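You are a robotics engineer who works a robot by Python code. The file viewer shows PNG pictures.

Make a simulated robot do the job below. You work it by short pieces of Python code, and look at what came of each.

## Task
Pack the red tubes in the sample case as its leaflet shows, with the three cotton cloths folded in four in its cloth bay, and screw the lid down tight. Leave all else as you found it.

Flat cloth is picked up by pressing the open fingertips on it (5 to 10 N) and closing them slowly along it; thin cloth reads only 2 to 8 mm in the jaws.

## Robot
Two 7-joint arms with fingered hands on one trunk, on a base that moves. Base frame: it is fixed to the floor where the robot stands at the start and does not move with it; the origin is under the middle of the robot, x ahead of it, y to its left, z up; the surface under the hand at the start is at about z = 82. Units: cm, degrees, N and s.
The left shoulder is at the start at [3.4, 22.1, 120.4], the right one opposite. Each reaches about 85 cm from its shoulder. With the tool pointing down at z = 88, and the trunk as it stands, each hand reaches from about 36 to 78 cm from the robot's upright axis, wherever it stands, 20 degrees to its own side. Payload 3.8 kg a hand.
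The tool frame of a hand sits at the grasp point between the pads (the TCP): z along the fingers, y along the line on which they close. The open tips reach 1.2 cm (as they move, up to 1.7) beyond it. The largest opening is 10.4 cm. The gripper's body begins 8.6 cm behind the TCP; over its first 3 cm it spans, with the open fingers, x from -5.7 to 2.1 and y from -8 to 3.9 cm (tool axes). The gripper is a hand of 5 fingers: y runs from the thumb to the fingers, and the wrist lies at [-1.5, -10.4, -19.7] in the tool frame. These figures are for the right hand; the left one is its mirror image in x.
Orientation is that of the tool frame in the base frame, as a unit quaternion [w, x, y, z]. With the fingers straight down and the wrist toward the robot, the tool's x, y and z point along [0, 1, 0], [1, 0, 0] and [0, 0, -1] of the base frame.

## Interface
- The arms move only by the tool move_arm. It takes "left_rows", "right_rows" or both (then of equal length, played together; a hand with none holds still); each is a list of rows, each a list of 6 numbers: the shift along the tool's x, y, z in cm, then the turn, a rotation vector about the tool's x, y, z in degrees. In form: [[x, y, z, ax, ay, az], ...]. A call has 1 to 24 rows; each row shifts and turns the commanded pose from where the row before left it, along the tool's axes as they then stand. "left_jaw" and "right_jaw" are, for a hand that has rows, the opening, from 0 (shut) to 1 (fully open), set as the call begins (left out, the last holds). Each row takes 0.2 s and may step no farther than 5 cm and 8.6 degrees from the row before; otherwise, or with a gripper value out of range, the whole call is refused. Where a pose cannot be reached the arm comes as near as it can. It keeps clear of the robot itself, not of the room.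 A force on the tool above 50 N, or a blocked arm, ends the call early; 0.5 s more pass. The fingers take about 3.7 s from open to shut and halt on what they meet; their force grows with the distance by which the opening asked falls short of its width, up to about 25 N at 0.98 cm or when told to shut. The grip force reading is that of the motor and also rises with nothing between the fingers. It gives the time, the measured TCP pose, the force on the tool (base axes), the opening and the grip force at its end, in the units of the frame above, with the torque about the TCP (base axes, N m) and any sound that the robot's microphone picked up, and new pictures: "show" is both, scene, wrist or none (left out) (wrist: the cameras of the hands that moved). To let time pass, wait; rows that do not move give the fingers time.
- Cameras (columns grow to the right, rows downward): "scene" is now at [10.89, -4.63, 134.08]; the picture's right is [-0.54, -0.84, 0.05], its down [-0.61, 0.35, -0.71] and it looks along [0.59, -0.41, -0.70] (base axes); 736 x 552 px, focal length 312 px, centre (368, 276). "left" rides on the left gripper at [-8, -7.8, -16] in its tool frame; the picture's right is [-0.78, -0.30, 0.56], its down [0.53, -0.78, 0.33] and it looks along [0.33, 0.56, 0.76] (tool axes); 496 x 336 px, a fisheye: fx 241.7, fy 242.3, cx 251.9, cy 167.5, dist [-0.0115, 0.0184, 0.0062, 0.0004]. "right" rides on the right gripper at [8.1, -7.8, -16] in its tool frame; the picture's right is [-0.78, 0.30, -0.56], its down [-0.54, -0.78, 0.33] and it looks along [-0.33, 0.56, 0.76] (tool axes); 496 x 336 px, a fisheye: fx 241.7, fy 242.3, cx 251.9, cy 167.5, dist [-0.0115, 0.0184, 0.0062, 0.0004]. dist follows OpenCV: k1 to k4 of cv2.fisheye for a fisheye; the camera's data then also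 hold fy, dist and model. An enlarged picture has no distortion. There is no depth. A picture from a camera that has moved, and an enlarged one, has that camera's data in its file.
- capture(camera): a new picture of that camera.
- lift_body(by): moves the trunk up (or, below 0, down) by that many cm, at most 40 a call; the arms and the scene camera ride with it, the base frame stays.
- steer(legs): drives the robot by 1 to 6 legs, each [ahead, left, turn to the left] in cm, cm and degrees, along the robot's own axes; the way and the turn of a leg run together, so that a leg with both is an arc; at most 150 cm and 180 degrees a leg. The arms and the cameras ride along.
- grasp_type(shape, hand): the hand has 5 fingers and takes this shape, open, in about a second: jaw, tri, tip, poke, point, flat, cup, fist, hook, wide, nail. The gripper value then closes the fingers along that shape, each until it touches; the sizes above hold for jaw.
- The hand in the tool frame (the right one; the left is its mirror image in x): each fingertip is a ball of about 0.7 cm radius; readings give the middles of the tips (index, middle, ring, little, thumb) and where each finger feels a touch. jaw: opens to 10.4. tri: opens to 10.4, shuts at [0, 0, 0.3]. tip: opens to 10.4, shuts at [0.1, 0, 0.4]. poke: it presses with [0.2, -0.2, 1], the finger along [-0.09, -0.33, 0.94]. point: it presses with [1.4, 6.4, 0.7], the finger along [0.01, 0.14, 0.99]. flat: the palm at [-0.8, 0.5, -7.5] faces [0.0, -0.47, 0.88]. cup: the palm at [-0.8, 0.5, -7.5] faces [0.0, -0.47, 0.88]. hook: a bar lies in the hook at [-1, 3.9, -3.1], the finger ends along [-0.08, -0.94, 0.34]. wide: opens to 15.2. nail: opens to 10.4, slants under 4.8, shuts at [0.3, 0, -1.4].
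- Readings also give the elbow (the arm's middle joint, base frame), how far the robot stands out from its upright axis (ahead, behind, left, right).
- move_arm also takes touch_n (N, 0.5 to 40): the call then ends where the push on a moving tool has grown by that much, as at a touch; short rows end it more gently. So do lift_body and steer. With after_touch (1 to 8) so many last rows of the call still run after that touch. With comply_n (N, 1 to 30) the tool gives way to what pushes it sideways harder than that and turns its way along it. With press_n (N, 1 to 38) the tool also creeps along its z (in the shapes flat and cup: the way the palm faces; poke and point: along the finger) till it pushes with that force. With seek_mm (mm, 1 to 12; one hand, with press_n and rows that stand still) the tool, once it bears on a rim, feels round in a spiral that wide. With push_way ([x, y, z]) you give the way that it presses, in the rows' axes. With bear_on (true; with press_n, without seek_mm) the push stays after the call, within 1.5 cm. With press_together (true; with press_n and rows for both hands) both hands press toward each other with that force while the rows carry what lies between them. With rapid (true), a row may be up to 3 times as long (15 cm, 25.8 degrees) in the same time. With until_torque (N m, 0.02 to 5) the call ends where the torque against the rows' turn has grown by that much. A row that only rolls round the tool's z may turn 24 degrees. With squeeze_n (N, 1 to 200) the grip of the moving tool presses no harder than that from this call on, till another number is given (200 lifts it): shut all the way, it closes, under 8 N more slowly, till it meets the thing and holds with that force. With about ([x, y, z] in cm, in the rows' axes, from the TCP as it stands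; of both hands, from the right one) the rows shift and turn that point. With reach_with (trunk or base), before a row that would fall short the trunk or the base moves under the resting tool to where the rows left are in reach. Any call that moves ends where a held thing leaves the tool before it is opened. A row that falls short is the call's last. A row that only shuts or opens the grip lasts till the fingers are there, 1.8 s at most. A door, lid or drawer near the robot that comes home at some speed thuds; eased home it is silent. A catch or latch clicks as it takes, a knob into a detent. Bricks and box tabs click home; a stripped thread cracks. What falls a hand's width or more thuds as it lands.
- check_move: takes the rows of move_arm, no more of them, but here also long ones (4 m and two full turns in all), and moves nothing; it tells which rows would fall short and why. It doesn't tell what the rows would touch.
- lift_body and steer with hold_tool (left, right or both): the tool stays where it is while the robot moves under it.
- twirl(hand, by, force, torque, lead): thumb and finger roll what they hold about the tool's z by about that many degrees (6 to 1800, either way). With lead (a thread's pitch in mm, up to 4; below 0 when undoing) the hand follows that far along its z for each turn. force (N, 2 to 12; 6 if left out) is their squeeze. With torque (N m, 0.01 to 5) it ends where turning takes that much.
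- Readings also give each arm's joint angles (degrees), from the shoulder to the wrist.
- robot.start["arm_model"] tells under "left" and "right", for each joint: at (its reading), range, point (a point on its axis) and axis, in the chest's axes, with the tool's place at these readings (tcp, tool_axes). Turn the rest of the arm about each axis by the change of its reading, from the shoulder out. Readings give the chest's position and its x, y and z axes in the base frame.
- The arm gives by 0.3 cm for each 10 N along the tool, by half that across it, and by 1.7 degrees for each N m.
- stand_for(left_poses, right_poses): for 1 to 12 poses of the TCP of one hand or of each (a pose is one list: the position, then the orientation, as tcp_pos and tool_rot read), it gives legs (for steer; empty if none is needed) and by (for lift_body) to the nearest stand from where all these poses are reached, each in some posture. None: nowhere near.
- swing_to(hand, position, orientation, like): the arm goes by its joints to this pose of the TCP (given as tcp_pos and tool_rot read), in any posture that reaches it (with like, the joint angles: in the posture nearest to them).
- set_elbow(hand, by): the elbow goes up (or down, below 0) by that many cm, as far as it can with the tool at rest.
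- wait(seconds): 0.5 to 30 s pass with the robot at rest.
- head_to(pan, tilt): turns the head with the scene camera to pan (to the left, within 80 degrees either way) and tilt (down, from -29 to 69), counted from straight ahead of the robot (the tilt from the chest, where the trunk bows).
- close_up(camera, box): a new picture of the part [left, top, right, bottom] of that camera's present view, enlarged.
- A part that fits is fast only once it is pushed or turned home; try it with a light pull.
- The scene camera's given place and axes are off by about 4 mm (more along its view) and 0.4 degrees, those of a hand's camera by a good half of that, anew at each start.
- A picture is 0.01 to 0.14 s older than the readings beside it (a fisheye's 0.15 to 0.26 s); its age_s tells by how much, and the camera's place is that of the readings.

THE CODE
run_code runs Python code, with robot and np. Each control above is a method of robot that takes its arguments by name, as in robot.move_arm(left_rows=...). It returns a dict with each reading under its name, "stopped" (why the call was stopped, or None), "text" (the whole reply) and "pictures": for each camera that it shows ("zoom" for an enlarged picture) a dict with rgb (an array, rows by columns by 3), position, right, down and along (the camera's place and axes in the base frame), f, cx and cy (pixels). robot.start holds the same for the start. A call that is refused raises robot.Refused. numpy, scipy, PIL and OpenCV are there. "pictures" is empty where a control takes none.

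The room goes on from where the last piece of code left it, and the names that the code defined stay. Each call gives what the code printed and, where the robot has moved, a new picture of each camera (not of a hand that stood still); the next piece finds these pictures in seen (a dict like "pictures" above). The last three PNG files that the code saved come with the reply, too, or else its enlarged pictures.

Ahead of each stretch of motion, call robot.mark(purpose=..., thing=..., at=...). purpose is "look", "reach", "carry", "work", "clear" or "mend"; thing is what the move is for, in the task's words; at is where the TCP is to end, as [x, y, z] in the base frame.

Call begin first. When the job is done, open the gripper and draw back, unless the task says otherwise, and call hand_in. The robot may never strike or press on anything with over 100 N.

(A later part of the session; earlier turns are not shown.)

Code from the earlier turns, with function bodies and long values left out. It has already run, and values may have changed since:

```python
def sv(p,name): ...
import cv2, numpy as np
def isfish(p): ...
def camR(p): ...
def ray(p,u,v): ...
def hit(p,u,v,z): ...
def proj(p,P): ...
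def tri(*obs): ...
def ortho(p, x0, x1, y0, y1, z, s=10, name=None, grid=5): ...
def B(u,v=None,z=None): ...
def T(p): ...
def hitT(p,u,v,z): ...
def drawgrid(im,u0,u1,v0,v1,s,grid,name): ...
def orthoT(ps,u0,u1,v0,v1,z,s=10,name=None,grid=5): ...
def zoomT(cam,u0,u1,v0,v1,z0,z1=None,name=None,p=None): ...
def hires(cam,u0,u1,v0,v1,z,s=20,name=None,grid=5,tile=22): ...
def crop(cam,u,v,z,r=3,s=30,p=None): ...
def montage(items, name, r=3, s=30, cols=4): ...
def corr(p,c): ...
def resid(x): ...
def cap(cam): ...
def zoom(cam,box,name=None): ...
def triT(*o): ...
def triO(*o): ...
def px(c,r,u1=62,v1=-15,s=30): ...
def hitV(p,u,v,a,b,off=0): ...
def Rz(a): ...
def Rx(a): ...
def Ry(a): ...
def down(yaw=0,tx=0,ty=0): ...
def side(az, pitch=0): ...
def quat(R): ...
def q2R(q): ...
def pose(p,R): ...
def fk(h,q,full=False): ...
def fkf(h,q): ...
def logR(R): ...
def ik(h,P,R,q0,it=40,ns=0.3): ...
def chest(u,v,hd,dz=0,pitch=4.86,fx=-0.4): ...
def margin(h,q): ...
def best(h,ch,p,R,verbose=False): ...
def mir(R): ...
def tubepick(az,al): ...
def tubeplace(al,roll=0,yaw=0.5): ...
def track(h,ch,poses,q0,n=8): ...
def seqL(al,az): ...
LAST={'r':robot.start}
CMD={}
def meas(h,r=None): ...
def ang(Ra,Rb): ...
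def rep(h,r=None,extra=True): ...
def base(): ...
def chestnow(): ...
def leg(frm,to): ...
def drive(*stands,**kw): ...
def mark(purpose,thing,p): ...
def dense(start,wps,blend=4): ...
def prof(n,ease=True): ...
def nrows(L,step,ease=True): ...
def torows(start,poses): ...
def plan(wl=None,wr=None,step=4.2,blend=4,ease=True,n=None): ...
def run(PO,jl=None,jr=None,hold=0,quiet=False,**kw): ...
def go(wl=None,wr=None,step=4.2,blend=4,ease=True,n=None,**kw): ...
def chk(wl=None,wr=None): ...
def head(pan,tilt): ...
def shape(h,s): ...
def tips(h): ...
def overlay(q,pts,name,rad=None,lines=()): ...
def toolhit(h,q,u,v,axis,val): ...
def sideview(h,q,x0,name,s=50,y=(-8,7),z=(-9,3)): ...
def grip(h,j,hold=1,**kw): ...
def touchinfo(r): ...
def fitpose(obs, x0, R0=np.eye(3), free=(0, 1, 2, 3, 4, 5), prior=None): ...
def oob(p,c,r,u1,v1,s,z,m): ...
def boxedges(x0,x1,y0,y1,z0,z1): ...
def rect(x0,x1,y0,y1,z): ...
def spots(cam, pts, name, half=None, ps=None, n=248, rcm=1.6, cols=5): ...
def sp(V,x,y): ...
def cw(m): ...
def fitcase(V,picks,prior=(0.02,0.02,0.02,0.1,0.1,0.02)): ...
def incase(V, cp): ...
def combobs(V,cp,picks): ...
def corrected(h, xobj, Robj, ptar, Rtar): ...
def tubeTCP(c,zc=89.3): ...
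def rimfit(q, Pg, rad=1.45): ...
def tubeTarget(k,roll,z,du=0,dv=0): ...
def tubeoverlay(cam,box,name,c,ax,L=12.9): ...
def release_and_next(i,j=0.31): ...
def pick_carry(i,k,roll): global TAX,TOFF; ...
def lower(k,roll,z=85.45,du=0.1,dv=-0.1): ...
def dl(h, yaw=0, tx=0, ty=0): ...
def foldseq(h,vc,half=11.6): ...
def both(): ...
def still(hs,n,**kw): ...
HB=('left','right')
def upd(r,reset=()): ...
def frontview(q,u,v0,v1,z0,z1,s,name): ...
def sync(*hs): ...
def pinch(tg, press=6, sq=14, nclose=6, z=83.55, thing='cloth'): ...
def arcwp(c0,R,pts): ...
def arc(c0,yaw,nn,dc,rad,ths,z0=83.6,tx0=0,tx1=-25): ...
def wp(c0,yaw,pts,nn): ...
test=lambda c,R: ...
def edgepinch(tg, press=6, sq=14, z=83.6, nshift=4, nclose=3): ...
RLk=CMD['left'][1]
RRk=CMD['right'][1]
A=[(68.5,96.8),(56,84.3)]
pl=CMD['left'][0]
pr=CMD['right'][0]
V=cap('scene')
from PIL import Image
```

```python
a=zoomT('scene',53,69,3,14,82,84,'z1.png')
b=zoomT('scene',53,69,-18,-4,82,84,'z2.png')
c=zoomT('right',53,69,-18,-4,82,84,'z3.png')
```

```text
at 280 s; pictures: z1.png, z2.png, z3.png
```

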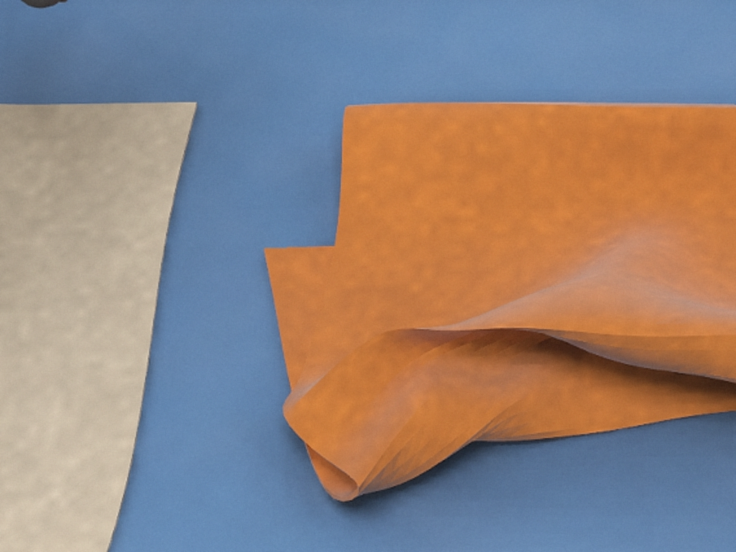

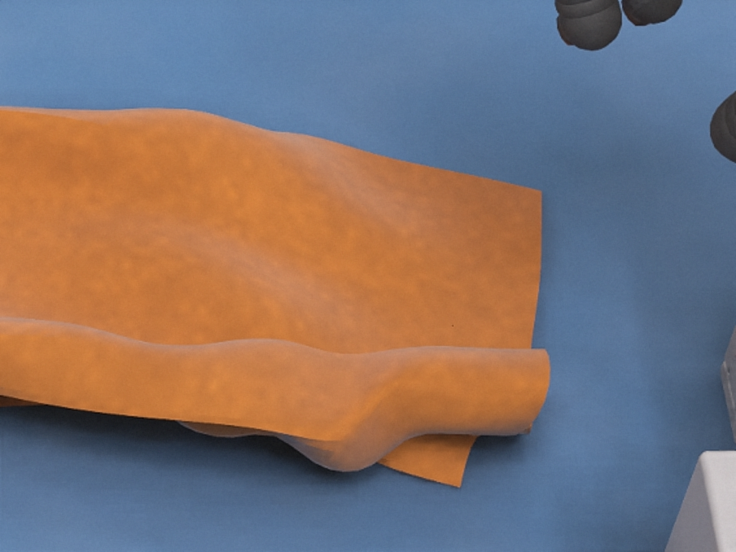

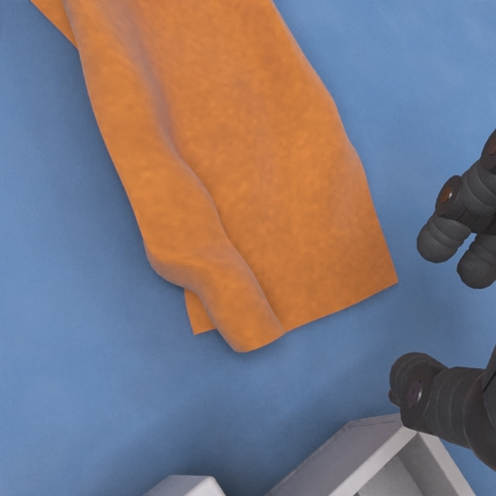

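```python
both(); print(LAST['r']['left_fingertips'],LAST['r']['right_fingertips'])
RL=dl('left',8,0,1); RR=dl('right',0,0,1)
RL2=dl('left',6,-15,1); RR2=dl('right',6,-15,1)
wl=[([66.85,8,87],RL),([66.85,8,83.5],RL),([66.5,9,108],RL2),([52,9,92],RL2),([60,9,84],RL2)]
wr=[([61.75,-13.5,87],RR),([61.75,-13.5,83.5],RR),([66.5,-13,109],RR2),([52,-13,93],RR2),([60,-13,84],RR2)]
chk(wl,wr)
for h,w in (('left',wl),('right',wr)):
    q=LAST['r'][h+'_joints'] if h+'_joints' in LAST['r'] else None
    print([k for k in LAST['r'] if k.startswith(h)]) if q is None else None
    if q is not None:
        for o in track(h,chestnow(),w,q): print(h,np.round(o[0],1),np.round(o[1],2),np.round(o[2],1),np.round(o[3]))
```

```text
left [[-0.91, 2.09, 0.37], [0.92, 2.13, 0.34]] [0.0, -2.21, 0.27] None
right [[0.94, 2.1, 0.41], [-0.93, 2.26, 0.4]] [0.01, -2.2, 0.36] None
[[-0.91, 2.09, 0.37], [0.92, 2.13, 0.34], [2.56, -0.7, -5.5], [3.69, -0.86, -6.05], [0.0, -2.21, 0.27]] [[0.94, 2.1, 0.41], [-0.93, 2.26, 0.4], [-2.42, -0.64, -5.58], [-3.71, -0.76, -6.19], [0.01, -2.2, 0.36]]
every row is in reach
left fingertips at the last pose, as now bent (base frame): [[60.5, -15.7, 84.2], [61.3, -14.1, 84.2], [58.4, -10.7, 89.1], [58.6, -9.4, 89.6], [57.2, -13.0, 83.2]]
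right fingertips at the last pose, as now bent (base frame): [[53.1, -34.3, 84.0], [52.7, -36.0, 84.0], [48.1, -36.5, 89.0], [47.5, -37.6, 89.6], [48.8, -34.0, 83.0]]
['left_tcp_pos', 'left_tool_rot', 'left_force', 'left_moment', 'left_finger_gap', 'left_finger_force', 'left_shape', 'left_fingertips', 'left_joint angles', 'left_elbow', "left joints allow a turn about the tool's z of", 'left hand out of reach, approached as far as the arm can']
['right_tcp_pos', 'right_tool_rot', 'right_force', 'right_moment', 'right_finger_gap', 'right_finger_force', 'right_shape', 'right_fingertips', 'right_joint angles', 'right_elbow', "right joints allow a turn about the tool's z of"]
at 280 s; pictures: scene
```

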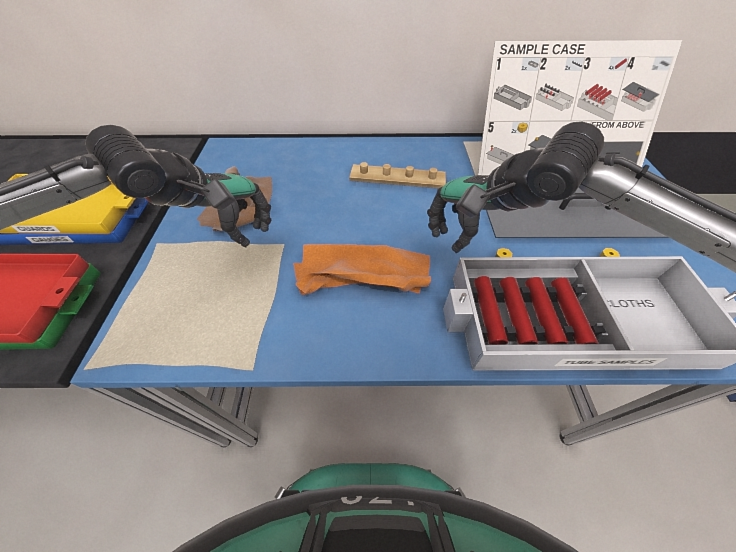

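```python
def trk(h,w,ch=None,q=None):
    q=LAST['r'][h+'_joint angles'] if q is None else q
    out=track(h,ch or chestnow(),w,q)
    for x,o in zip(w,out): print(h,np.round(x[0],1),'margin',np.round(o[0],1),'err',np.round(o[1],2),'elbow z',np.round(o[2],1),np.round(o[3]))
    return out[-1][3]
trk('left',wl); trk('right',wr)
mark('mend','orange cotton cloth',[61.75,-13.5,83.5])
go(wl=[([65.5,10,89],RL),([66.85,8,85],RL)],wr=[([61.2,-14.2,89],RR),([61.75,-13.5,85],RR)],step=3,hold=1)
print(tips('left').round(1)); print(tips('right').round(1))
a=zoomT('scene',56,71,-19,14,82,86,'z1.png')
```

```text
left [66.8  8.  87. ] margin 33.9 err 0.0 elbow z 108.9 [ 64.  40. -73.  94.  40. -61.  50.]
left [66.8  8.  83.5] margin 50.8 err 0.0 elbow z 106.8 [ 59.  38. -71.  90.  36. -59.  49.]
left [ 66.5   9.  108. ] margin 32.0 err 0.0 elbow z 107.6 [ 75.  48. -61. 112.  42. -75.  53.]
left [52  9 92] margin 6.1 err 0.0 elbow z 110.2 [ 51.  63. -73. 138.  12. -70.  76.]
left [60  9 84] margin 8.8 err 0.0 elbow z 105.5 [ 45.  51. -70. 114.   7. -57.  71.]
right [ 61.8 -13.5  87. ] margin 28.5 err 0.0 elbow z 105.6 [ 55.  39. -66. 105.  28. -75.  63.]
right [ 61.8 -13.5  83.5] margin 39.0 err 0.0 elbow z 104.8 [ 53.  38. -69. 102.  25. -71.  64.]
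right [ 66.5 -13.  109. ] margin 32.8 err 0.0 elbow z 105.7 [ 77.  41. -61. 110.  40. -80.  55.]
right [ 52 -13  93] margin 7.2 err 0.0 elbow z 109.0 [ 57.  54. -77. 137.  12. -78.  78.]
right [ 60 -13  84] margin 10.0 err 0.0 elbow z 104.5 [ 48.  45. -73. 113.   5. -62.  73.]
left t 282.1 p [66.74  8.02 84.99] dcmd [-0.11  0.02 -0.01] 0.36 F [ 0.8  -0.11  0.4 ] gap 2.85 gf 0.0 stop None
   q [ 66.  40. -78.  92.  40. -58.  53.] elb [ 34.  35. 109.]
right t 282.1 p [ 61.75 -13.66  84.76] dcmd [ 0.   -0.16 -0.24] 0.29 F [-0.48  0.13  0.  ] gap 2.77 gf 0.0 stop None
   q [ 52.  38. -66. 104.  26. -73.  62.] elb [ 32. -42. 104.]
[[68.7  6.8 84.6]
 [69.   8.6 84.6]
 [66.4 10.8 90.4]
 [66.4 11.9 91. ]
 [64.6  8.3 84.7]]
[[ 63.8 -12.7  84.4]
 [ 64.  -14.6  84.3]
 [ 61.1 -16.2  90.3]
 [ 61.  -17.5  90.9]
 [ 59.5 -13.7  84.4]]
at 282 s; pictures: scene, right, left, z1.png
```

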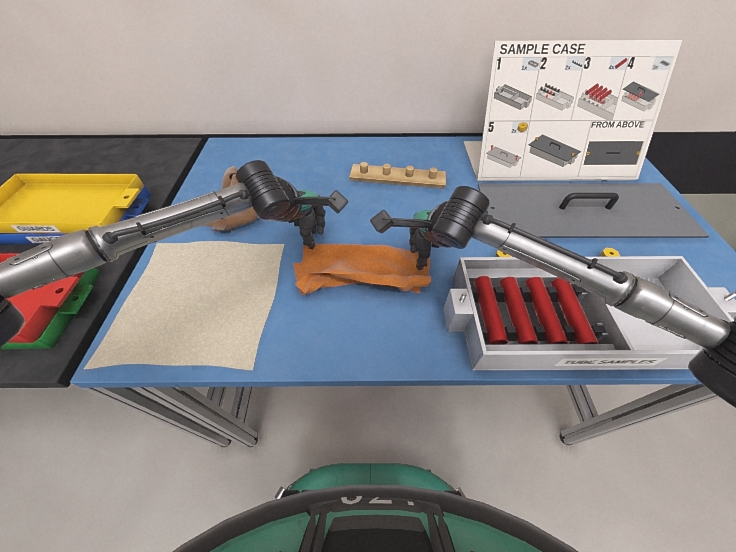

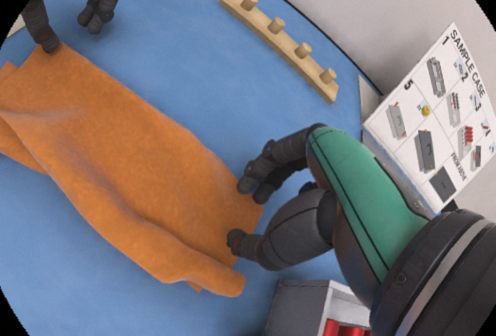

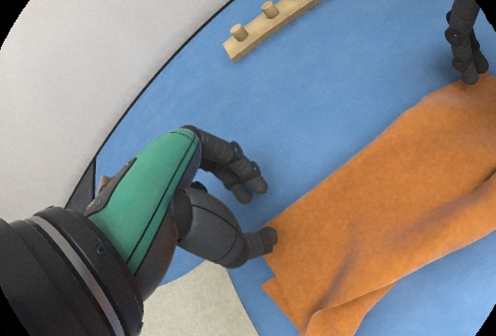

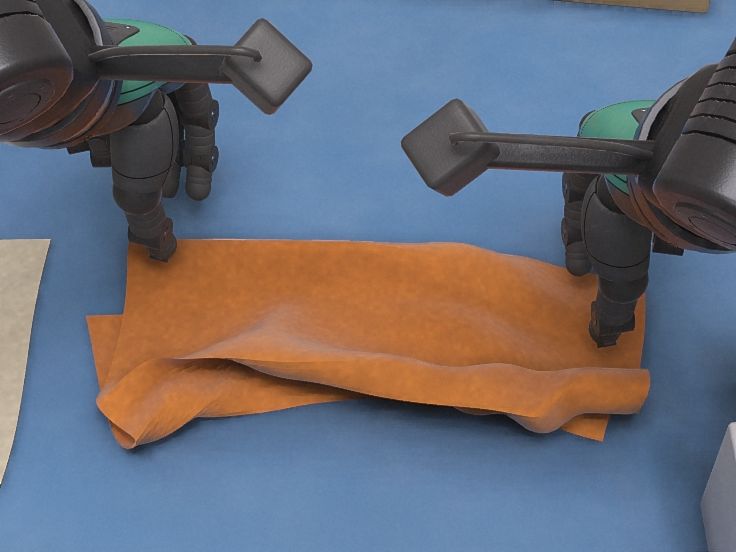

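```python
pinch({'left':(66.85,8,RL),'right':(61.55,-13.4,RR)})
sync('left','right')
pl,pr=meas('left')[0],meas('right')[0]; D=np.linalg.norm((pl-pr)[:2]); print('D',D)
RL2=dl('left',6,-12,1); RR2=dl('right',6,-12,1)
mark('mend','orange cotton cloth',[69,-13.2,109])
go(wl=[(pl+[0,0,3],RL),([68.0,8.6,96],RL2),([69,8.8,108.3],RL2)],wr=[(pr+[0.3,0,3],RR),([65.5,-13.25,96.5],RR2),([69,-13.2,109],RR2)],step=3,hold=2)
both()
a=zoomT('scene',64,74,-19,14,82,110,'z1.png')
```

```text
left t 284.1 p [66.71  7.88 83.19] dcmd [0. 0. 0.] 0.0 F [ 0.56 -0.32  5.  ] gap 2.8 gf 0.0 stop None
   q [ 65.  39. -79.  90.  39. -56.  53.] elb [ 34.  34. 109.]
right t 284.1 p [ 61.49 -13.56  83.23] dcmd [0. 0. 0.] 0.0 F [ 0.11 -0.28  4.2 ] gap 3.05 gf 1.1 stop None
   q [ 50.  37. -66. 102.  24. -71.  62.] elb [ 31. -42. 104.]
left t 287.3 p [66.7   7.84 83.23] dcmd [0. 0. 0.] 0.0 F [-0.74 -1.37  5.7 ] gap 0.0 gf 14.2 stop None
   q [ 65.  39. -79.  90.  39. -56.  53.] elb [ 34.  34. 109.]
right t 287.3 p [ 61.54 -13.54  83.08] dcmd [0. 0. 0.] 0.0 F [1.1  0.76 5.7 ] gap 1.0 gf 13.9 stop None
   q [ 50.  37. -66. 102.  24. -71.  63.] elb [ 31. -42. 104.]
left [[-0.82, -0.18, 0.17], [0.88, 0.2, 0.43]] [0.24, -0.5, 0.39]
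right [[0.89, 1.13, 0.32], [-0.81, 0.98, 0.22]] [0.13, -0.46, -0.05]
D 21.997647601505033
left t 290.3 p [ 69.19   8.77 108.01] dcmd [ 0.19 -0.03 -0.29] 0.58 F [ 0.06 -0.41  0.3 ] gap 0.0 gf 3.0 stop None
   q [ 82.  44. -67. 103.  48. -73.  50.] elb [ 35.  36. 117.]
right t 290.3 p [ 69.1  -13.19 108.57] dcmd [ 0.1   0.01 -0.43] 0.62 F [-0.43  0.26  0.3 ] gap 0.9 gf 14.0 stop None
   q [ 73.  34. -54. 102.  38. -82.  47.] elb [ 37. -40. 112.]
left [[-0.77, 0.08, 0.26], [0.92, 0.33, 0.33]] [0.23, -0.68, 0.32] None
right [[0.89, 1.13, 0.32], [-0.86, 0.84, 0.31]] [0.13, -0.46, -0.05] None
at 291 s; pictures: scene, right, left, z1.png
```

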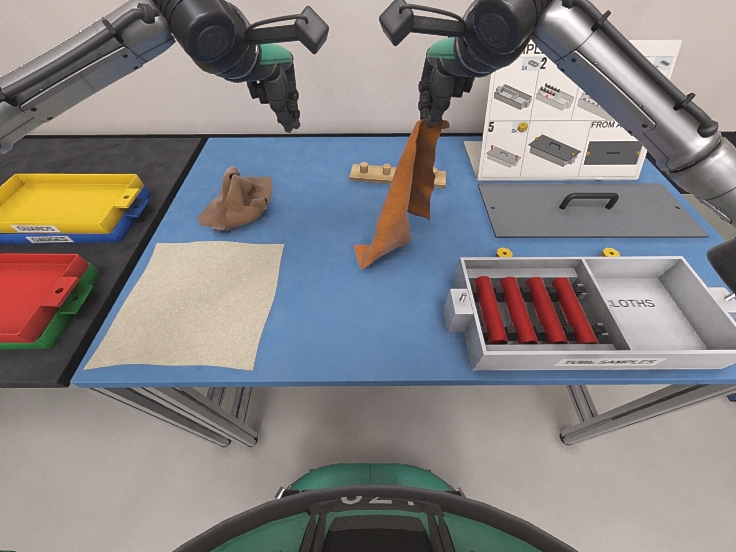

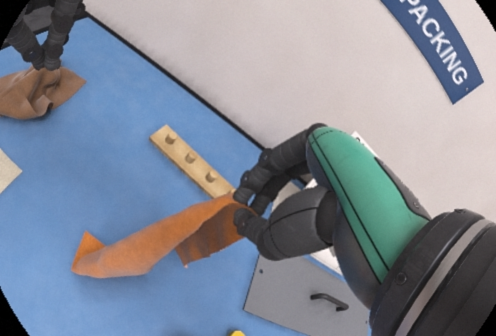

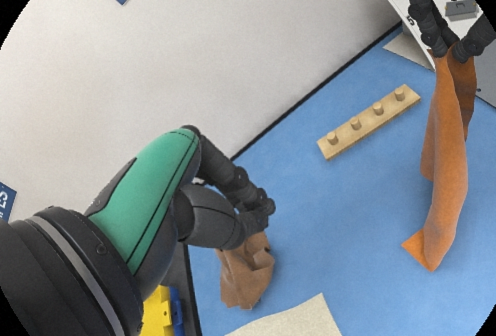

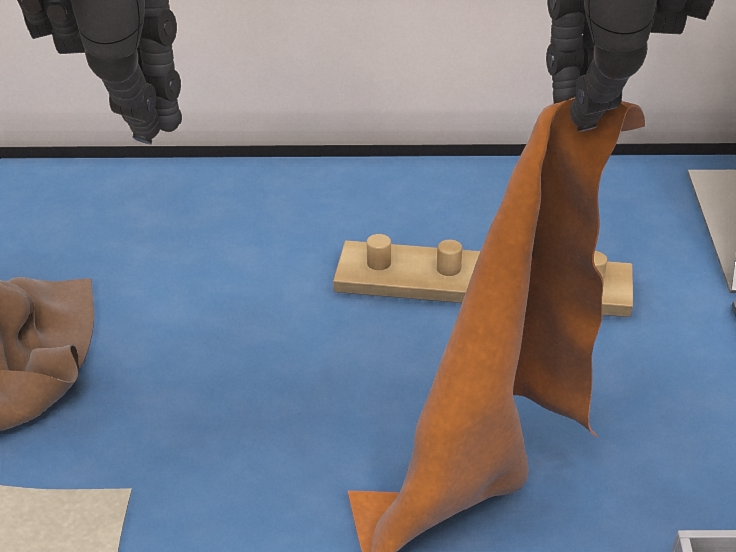

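```python
Vs=zoomT('scene',58,78,-18,0,82,110,'z1.png')
Vl=zoomT('left',58,78,-18,0,82,110,'z2.png')
Vr=zoomT('right',58,78,-18,0,82,108,'z3.png')
```

```text
at 295 s; pictures: z1.png, z2.png, z3.png
```

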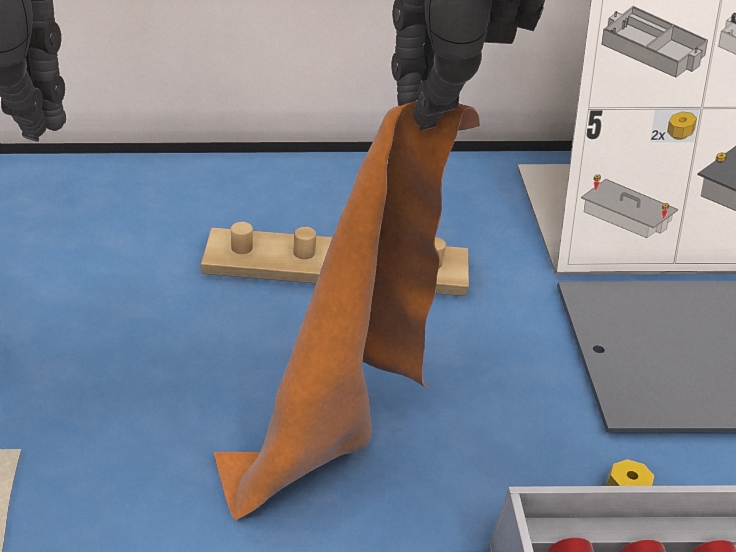

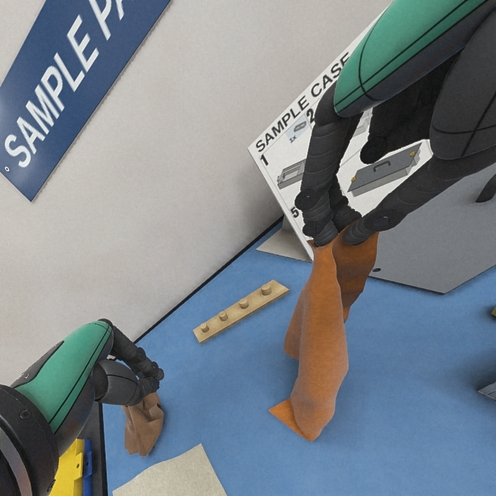

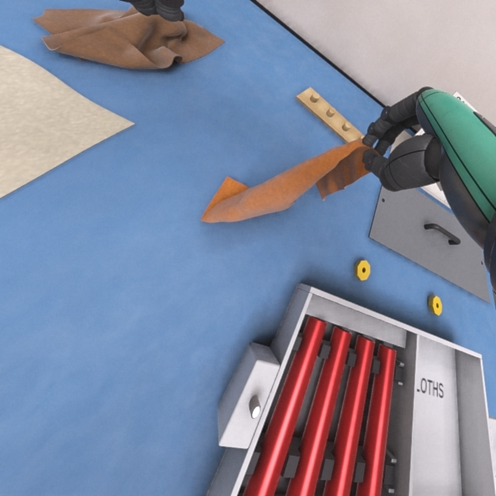

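```python
print(triT((Vs,425,385),(Vr,322,200)))
Vs=zoomT('scene',60,74,-15,-2,82,90,'z1.png')
Vl=zoomT('left',60,74,-15,-2,82,92,'z2.png')
Vr=zoomT('right',60,74,-15,-2,82,92,'z3.png')
```

```text
(array([ 70.24, -16.76,  86.37]), array([0.04, 0.04]))
at 298 s; pictures: z1.png, z2.png, z3.png
```

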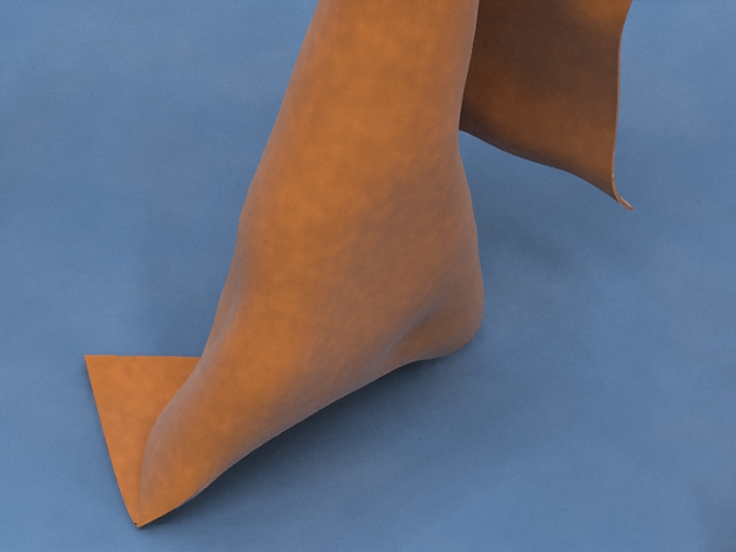

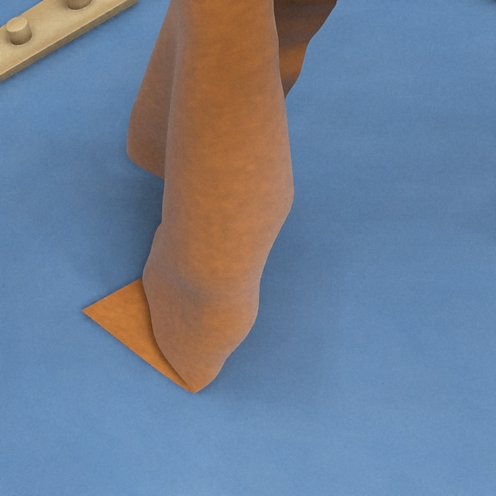

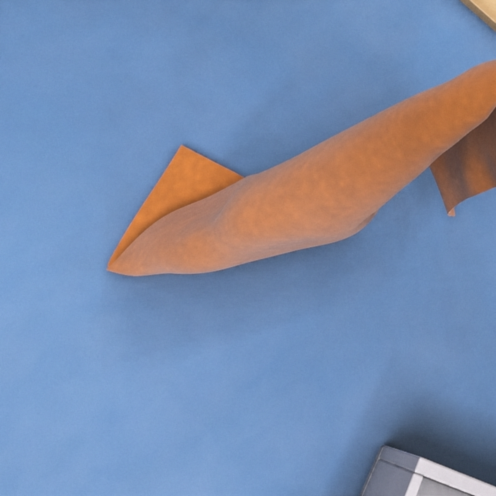

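```python
RR3=dl('right',75,-12,0); RL3=dl('left',15,-10,1)
wr=[([72,0,110],RR3)]; wl=[([66,24,98],RL3)]
chk(wl,wr); trk('right',wr+[([66,-22,85],dl('right',75,0,0))])
mark('mend','orange cotton cloth',[72,0,110])
go(wl=wl,wr=wr,step=2.5,hold=2,jl=0.3)
Vs=zoomT('scene',60,80,-10,10,82,110,'z1.png')
```

```text
every row is in reach
left fingertips at the last pose, as now bent (base frame): [[69.9, -3.0, 97.6], [71.2, -1.8, 97.5], [70.6, 0.8, 103.5], [71.0, 1.9, 104.1], [70.0, -1.7, 97.4]]
right fingertips at the last pose, as now bent (base frame): [[66.9, -25.4, 109.5], [68.1, -26.6, 109.5], [67.9, -29.7, 115.9], [68.8, -30.6, 116.3], [66.5, -27.1, 109.5]]
right [ 72   0 110] margin 32.7 err 0.0 elbow z 112.8 [ 86.  10. -53.  50.  91. -73. -42.]
right [ 66 -22  85] margin 38.1 err 0.0 elbow z 107.0 [ 58.  38. -54.  68.  91. -68. -60.]
left t 302.7 p [66.11 24.09 97.79] dcmd [ 0.11  0.09 -0.21] 0.49 F [ 0.45 -0.04 -0.1 ] gap 3.05 gf 0.1 stop None
   q [ 69.  70. -68. 105.  63. -46.  26.] elb [ 24.  45. 116.]
right t 302.7 p [ 72.13  -0.03 109.55] dcmd [ 0.13 -0.03 -0.45] 0.72 F [-0.41 -0.59  0.2 ] gap 0.9 gf 13.9 stop None
   q [ 84.   8. -48.  50.  86. -75. -42.] elb [ 42. -28. 116.]
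at 303 s; pictures: scene, right, left, z1.png
```

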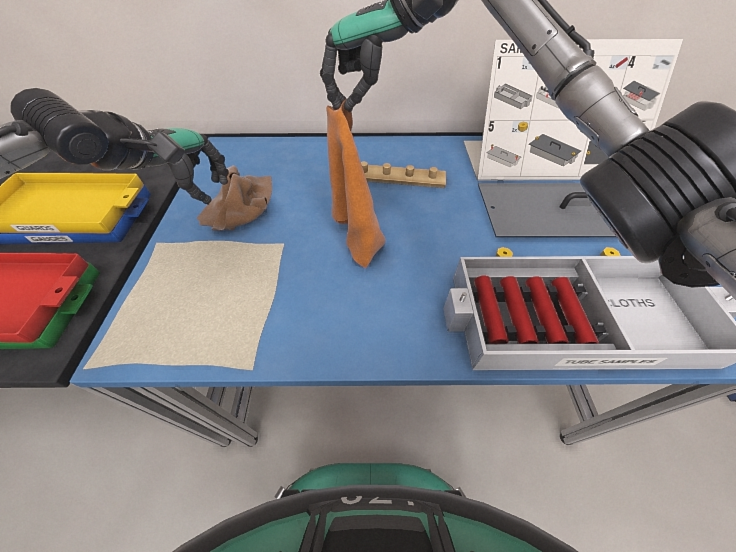

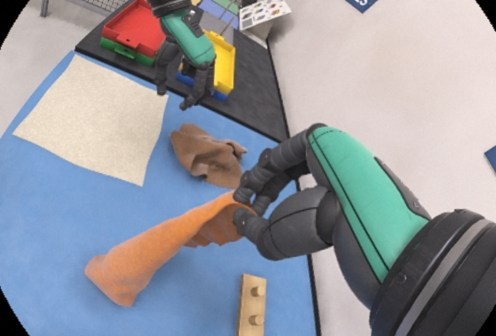

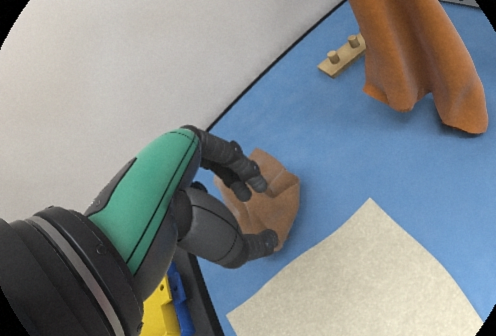

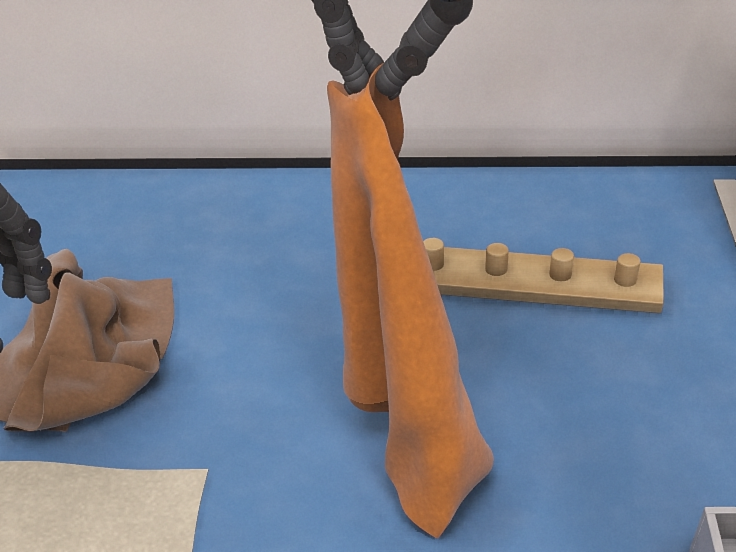

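```python
Vl=zoomT('left',62,80,-8,6,82,106,'z2.png')
Vr=zoomT('right',62,80,-8,6,82,104,'z3.png')
```

```text
at 304 s; pictures: z2.png, z3.png
```

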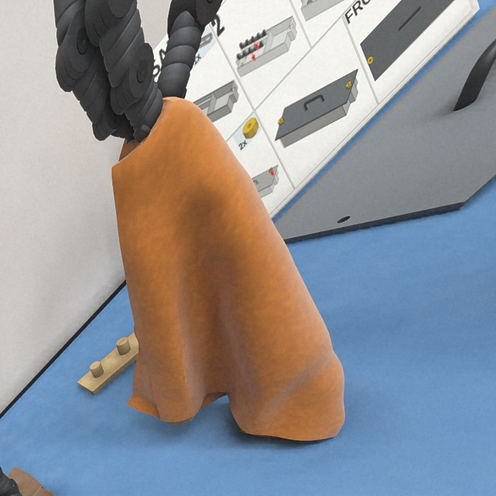

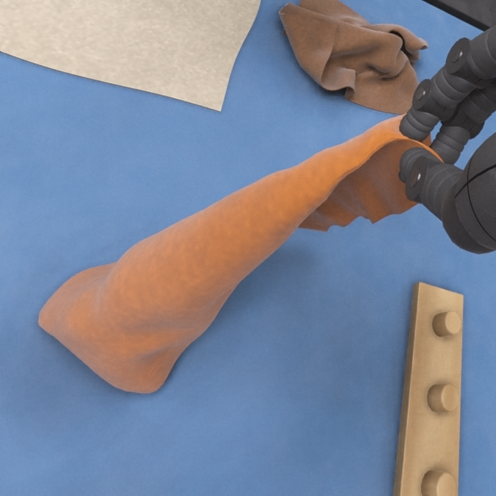

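```python
print(triT((Vl,128,405),(Vr,372,222)))
Vl2=zoomT('left',70,79,-4,5,82,92,'z2.png')
Vr2=zoomT('right',70,79,-4,5,84,100,'z3.png')
Vs2=zoomT('scene',68,76,-4,4,103,112,'z1.png')
```

```text
(array([79.97,  4.06, 87.16]), array([2.17, 2.17]))
at 304 s; pictures: z2.png, z3.png, z1.png
```

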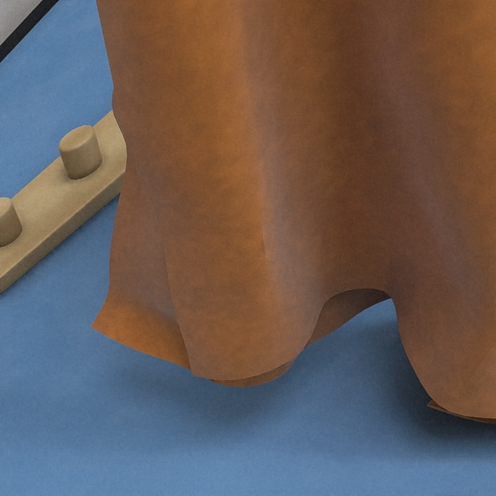

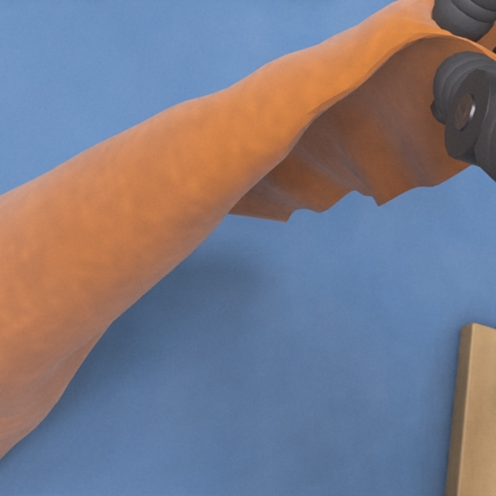

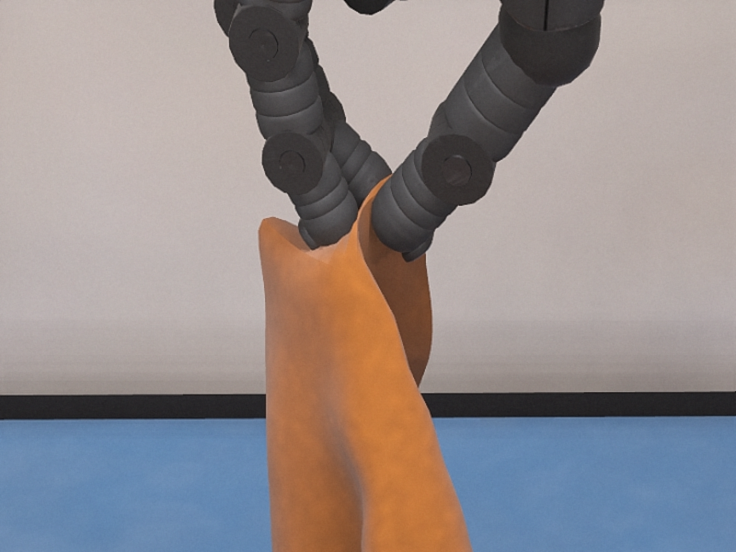

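```python
print(triT((Vl2,93,327),(Vr2,287,221)))
RR4=dl('right',70,0,0)
wr=[([72,-4.5,104.5],RR3),([72,-9,101.3],RR3),([72,-25,85.0],RR4)]
chk(None,wr)
mark('mend','orange cotton cloth',[72,-25,85])
go(wr=wr,step=2.0,hold=1)
hires('scene',55,88,-34,10,82.2,16,'top_now.png')
```

```text
(array([78.08,  3.74, 86.54]), array([0.13, 0.13]))
every row is in reach
right fingertips at the last pose, as now bent (base frame): [[57.5, -48.6, 84.3], [58.6, -50.0, 84.4], [59.0, -52.0, 91.2], [59.9, -52.9, 91.6], [56.9, -50.2, 84.7]]
right t 308.6 p [ 71.83 -25.11  84.65] dcmd [-0.17 -0.11 -0.35] 0.18 F [-0.2   0.24 -0.1 ] gap 0.88 gf 14.5 stop None
   q [ 64.  27. -48.  43.  87. -71. -69.] elb [ 37. -37. 108.]
at 309 s; pictures: scene, right, top_now.png
```

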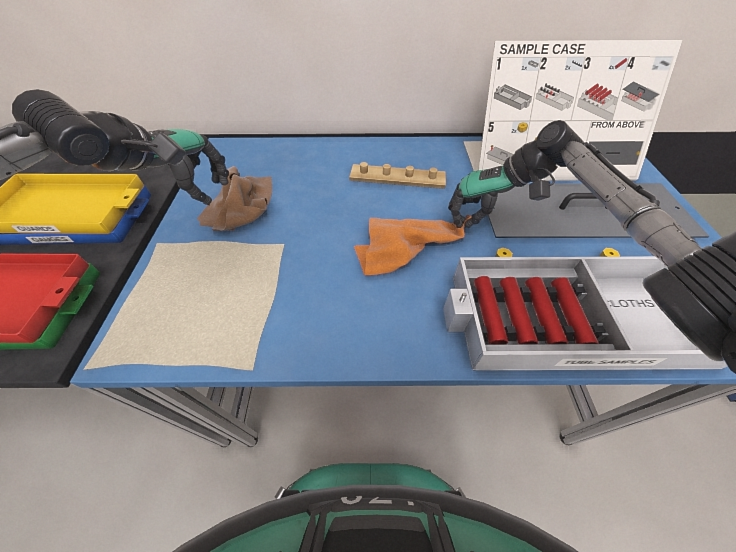

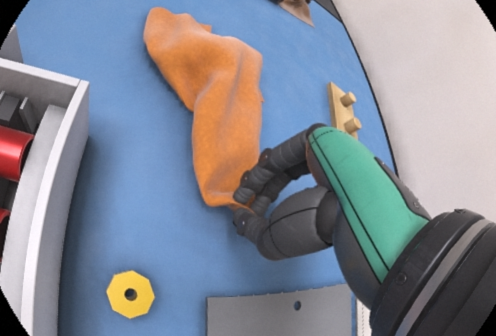

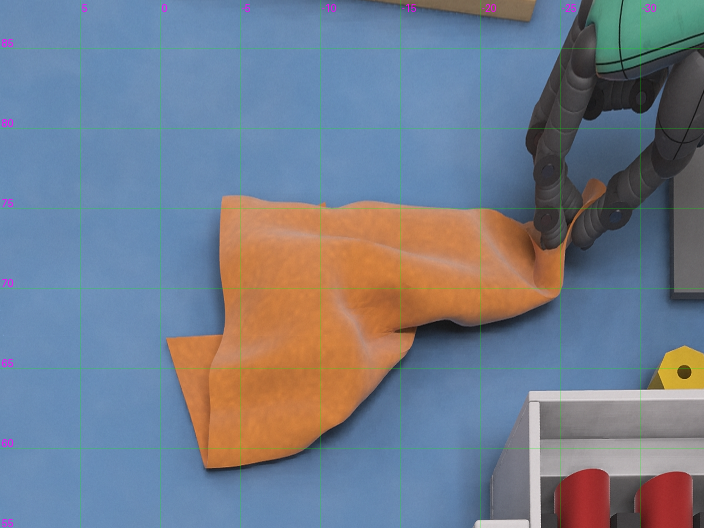

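```python
Vs=zoomT('scene',57,78,-18,2,82,84,'z1.png')
Vl=zoomT('left',57,78,-18,2,82,84,'z2.png')
Vr=zoomT('right',57,78,-22,2,82,84,'z3.png')
```

```text
at 309 s; pictures: z1.png, z2.png, z3.png
```

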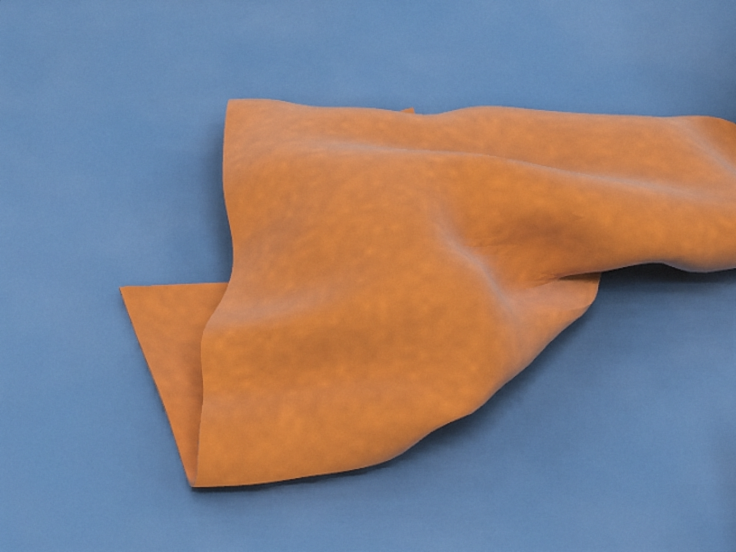

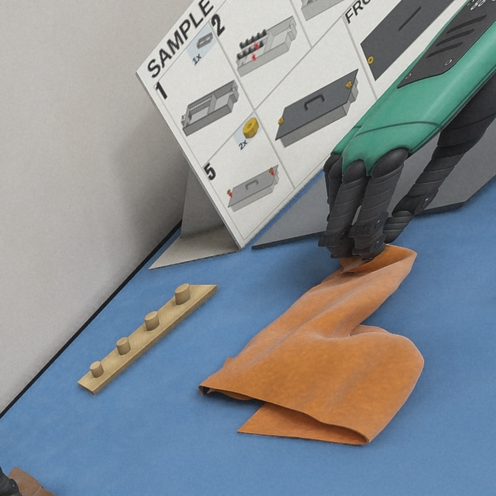

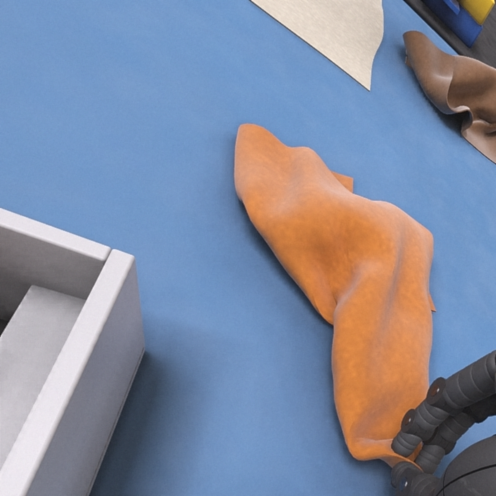

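```python
RL=dl('left',8,0,1)
wl=[([70,0,92],RL),([71.5,-6.7,85.5],RL)]
chk(wl+[([71.5,-6.7,83.3],RL)],None)
mark('mend','orange cotton cloth',[71.5,-6.7,83.3])
go(wl=wl,step=3.5,hold=1)
print(tips('left').round(1))
Vl=zoomT('left',66,78,-12,-1,82,86,'z2.png')
```

```text
every row is in reach
left fingertips at the last pose, as now bent (base frame): [[65.5, -34.5, 82.5], [66.5, -33.1, 82.5], [64.7, -30.1, 88.5], [65.3, -29.0, 89.1], [62.0, -31.5, 82.6]]
left t 311.9 p [71.61 -6.6  85.11] dcmd [ 0.11  0.1  -0.39] 0.2 F [ 0.45 -0.04  0.4 ] gap 3.05 gf 0.1 stop None
   q [ 70.  11. -78.  64.  37. -60.  53.] elb [ 39.  21. 109.]
[[73.6 -7.9 84.8]
 [74.  -6.1 84.7]
 [71.3 -3.9 90.6]
 [71.3 -2.7 91.3]
 [69.3 -6.2 84.8]]
at 312 s; pictures: scene, left, z2.png
```

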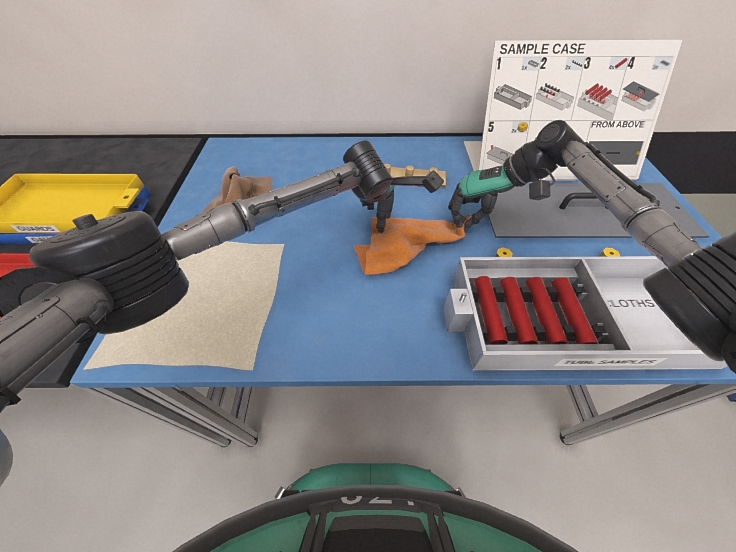

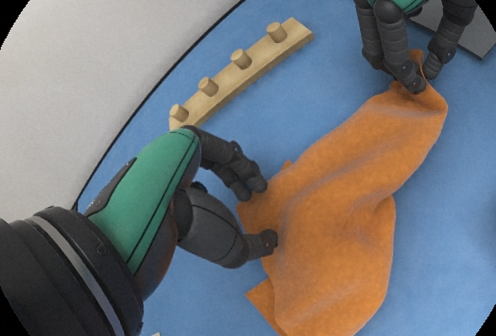

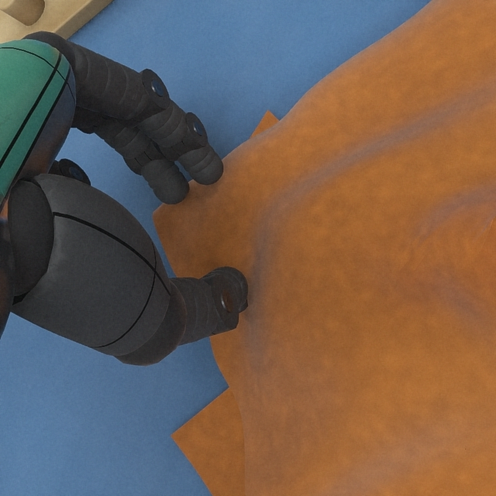

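```python
r=pinch({'left':(71.3,-6.7,RL)},z=83.8)
sync('left')
Vl=zoomT('left',66,78,-26,-1,82,86,'z2.png')
```

```text
left t 313.9 p [71.43 -6.57 83.28] dcmd [0. 0. 0.] 0.0 F [-0.37  0.39  7.2 ] gap 3.08 gf 0.1 stop None
   q [ 68.  10. -79.  62.  36. -58.  53.] elb [ 39.  20. 108.]
left t 317.0 p [71.43 -6.57 83.29] dcmd [0. 0. 0.] 0.0 F [-0.37  0.39  6.2 ] gap 0.0 gf 13.6 stop None
   q [ 68.  10. -79.  62.  36. -58.  53.] elb [ 39.  20. 108.]
left [[-0.97, 0.28, 0.37], [0.79, 0.47, 0.36]] [-0.07, -1.09, 0.26]
at 317 s; pictures: scene, left, z2.png
```

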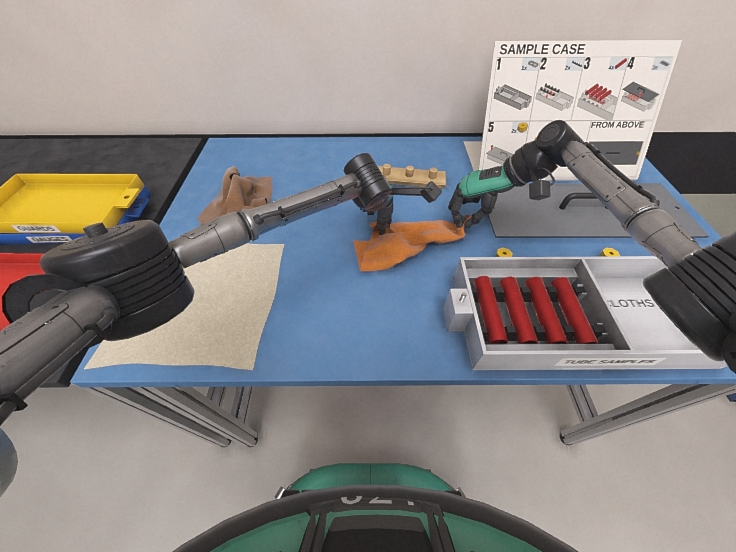

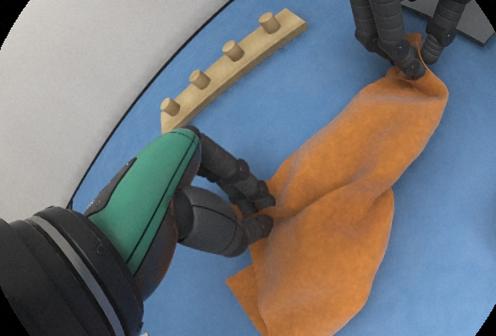

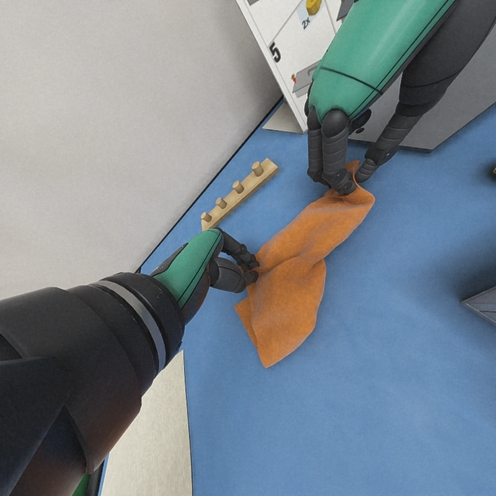

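```python
def held(h):
    t=np.array(LAST['r'][h+'_fingertips']); return round(float(t[:2,1].mean()-t[4,1]),2)
pl,pr=meas('left')[0],meas('right')[0]
RL2=dl('left',8,-12,1); RR2=dl('right',60,-8,0)
wl=[(pl+[0,0,4],RL),([70,5.5,106.5],RL2)]; wr=[(pr+[0,0,3],RR4),([70,-13.5,109],RR2)]
chk(wl,wr)
mark('mend','orange cotton cloth',[70,5.5,106.5])
go(wl=wl,wr=wr,step=3,hold=2)
print(held('left'),held('right'))
Vs=zoomT('scene',64,76,-20,12,82,110,'z1.png')
```

```text
every row is in reach
left fingertips at the last pose, as now bent (base frame): [[66.8, -22.0, 105.8], [67.8, -20.4, 105.9], [66.7, -17.7, 112.4], [67.2, -16.6, 112.8], [66.1, -20.5, 105.6]]
right fingertips at the last pose, as now bent (base frame): [[60.4, -37.2, 108.5], [61.2, -38.8, 108.6], [60.6, -41.3, 115.1], [61.2, -42.4, 115.5], [59.5, -38.6, 108.6]]
left t 320.3 p [ 69.97   5.55 106.18] dcmd [-0.03  0.05 -0.32] 0.51 F [ 0.48 -0.67  0.1 ] gap 0.0 gf 13.9 stop None
   q [ 80.  39. -66. 100.  44. -72.  50.] elb [ 36.  34. 115.]
right t 320.3 p [ 70.06 -13.51 108.6 ] dcmd [ 0.06 -0.01 -0.4 ] 0.51 F [-0.09 -0.04  0.5 ] gap 0.88 gf 14.1 stop None
   q [ 75.  31. -46.  76.  82. -76. -25.] elb [ 38. -39. 114.]
1.42 1.41
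at 321 s; pictures: scene, right, left, z1.png
```

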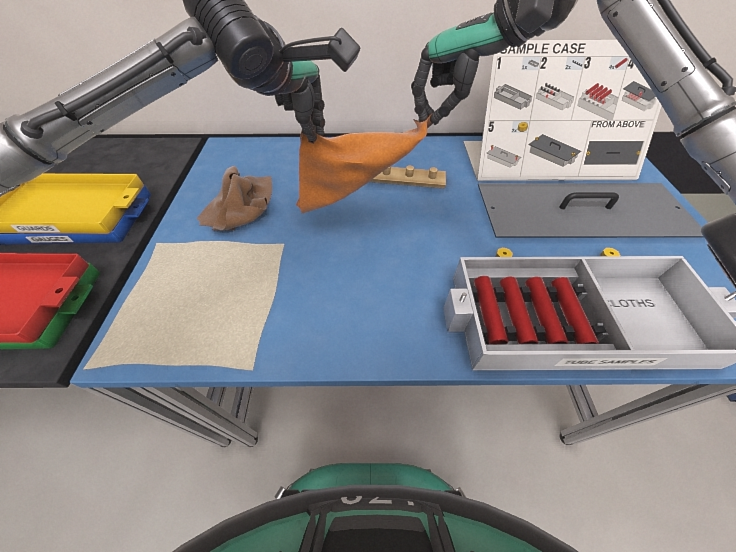

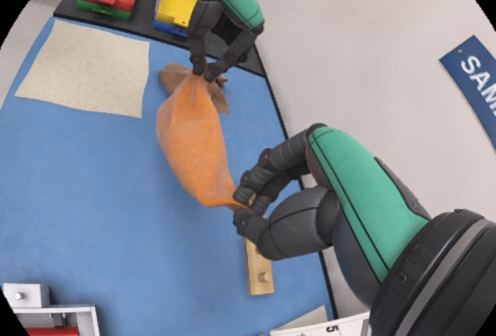

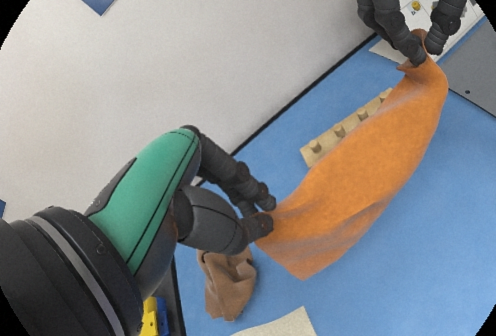

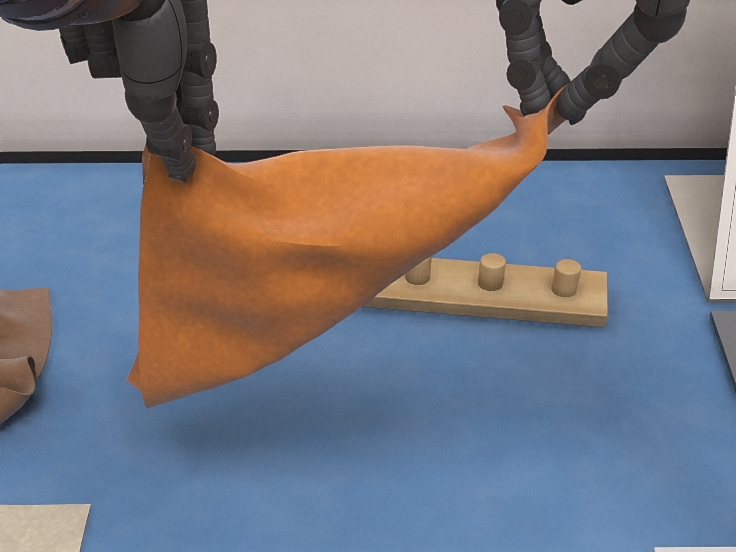

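```python
Vs=zoomT('scene',66,74,-3,10,92,108,'z1.png')
Vl=zoomT('left',64,76,-16,10,92,109,'z2.png')
Vr=zoomT('right',64,76,-6,10,92,108,'z3.png')
```

```text
at 322 s; pictures: z1.png, z2.png, z3.png
```

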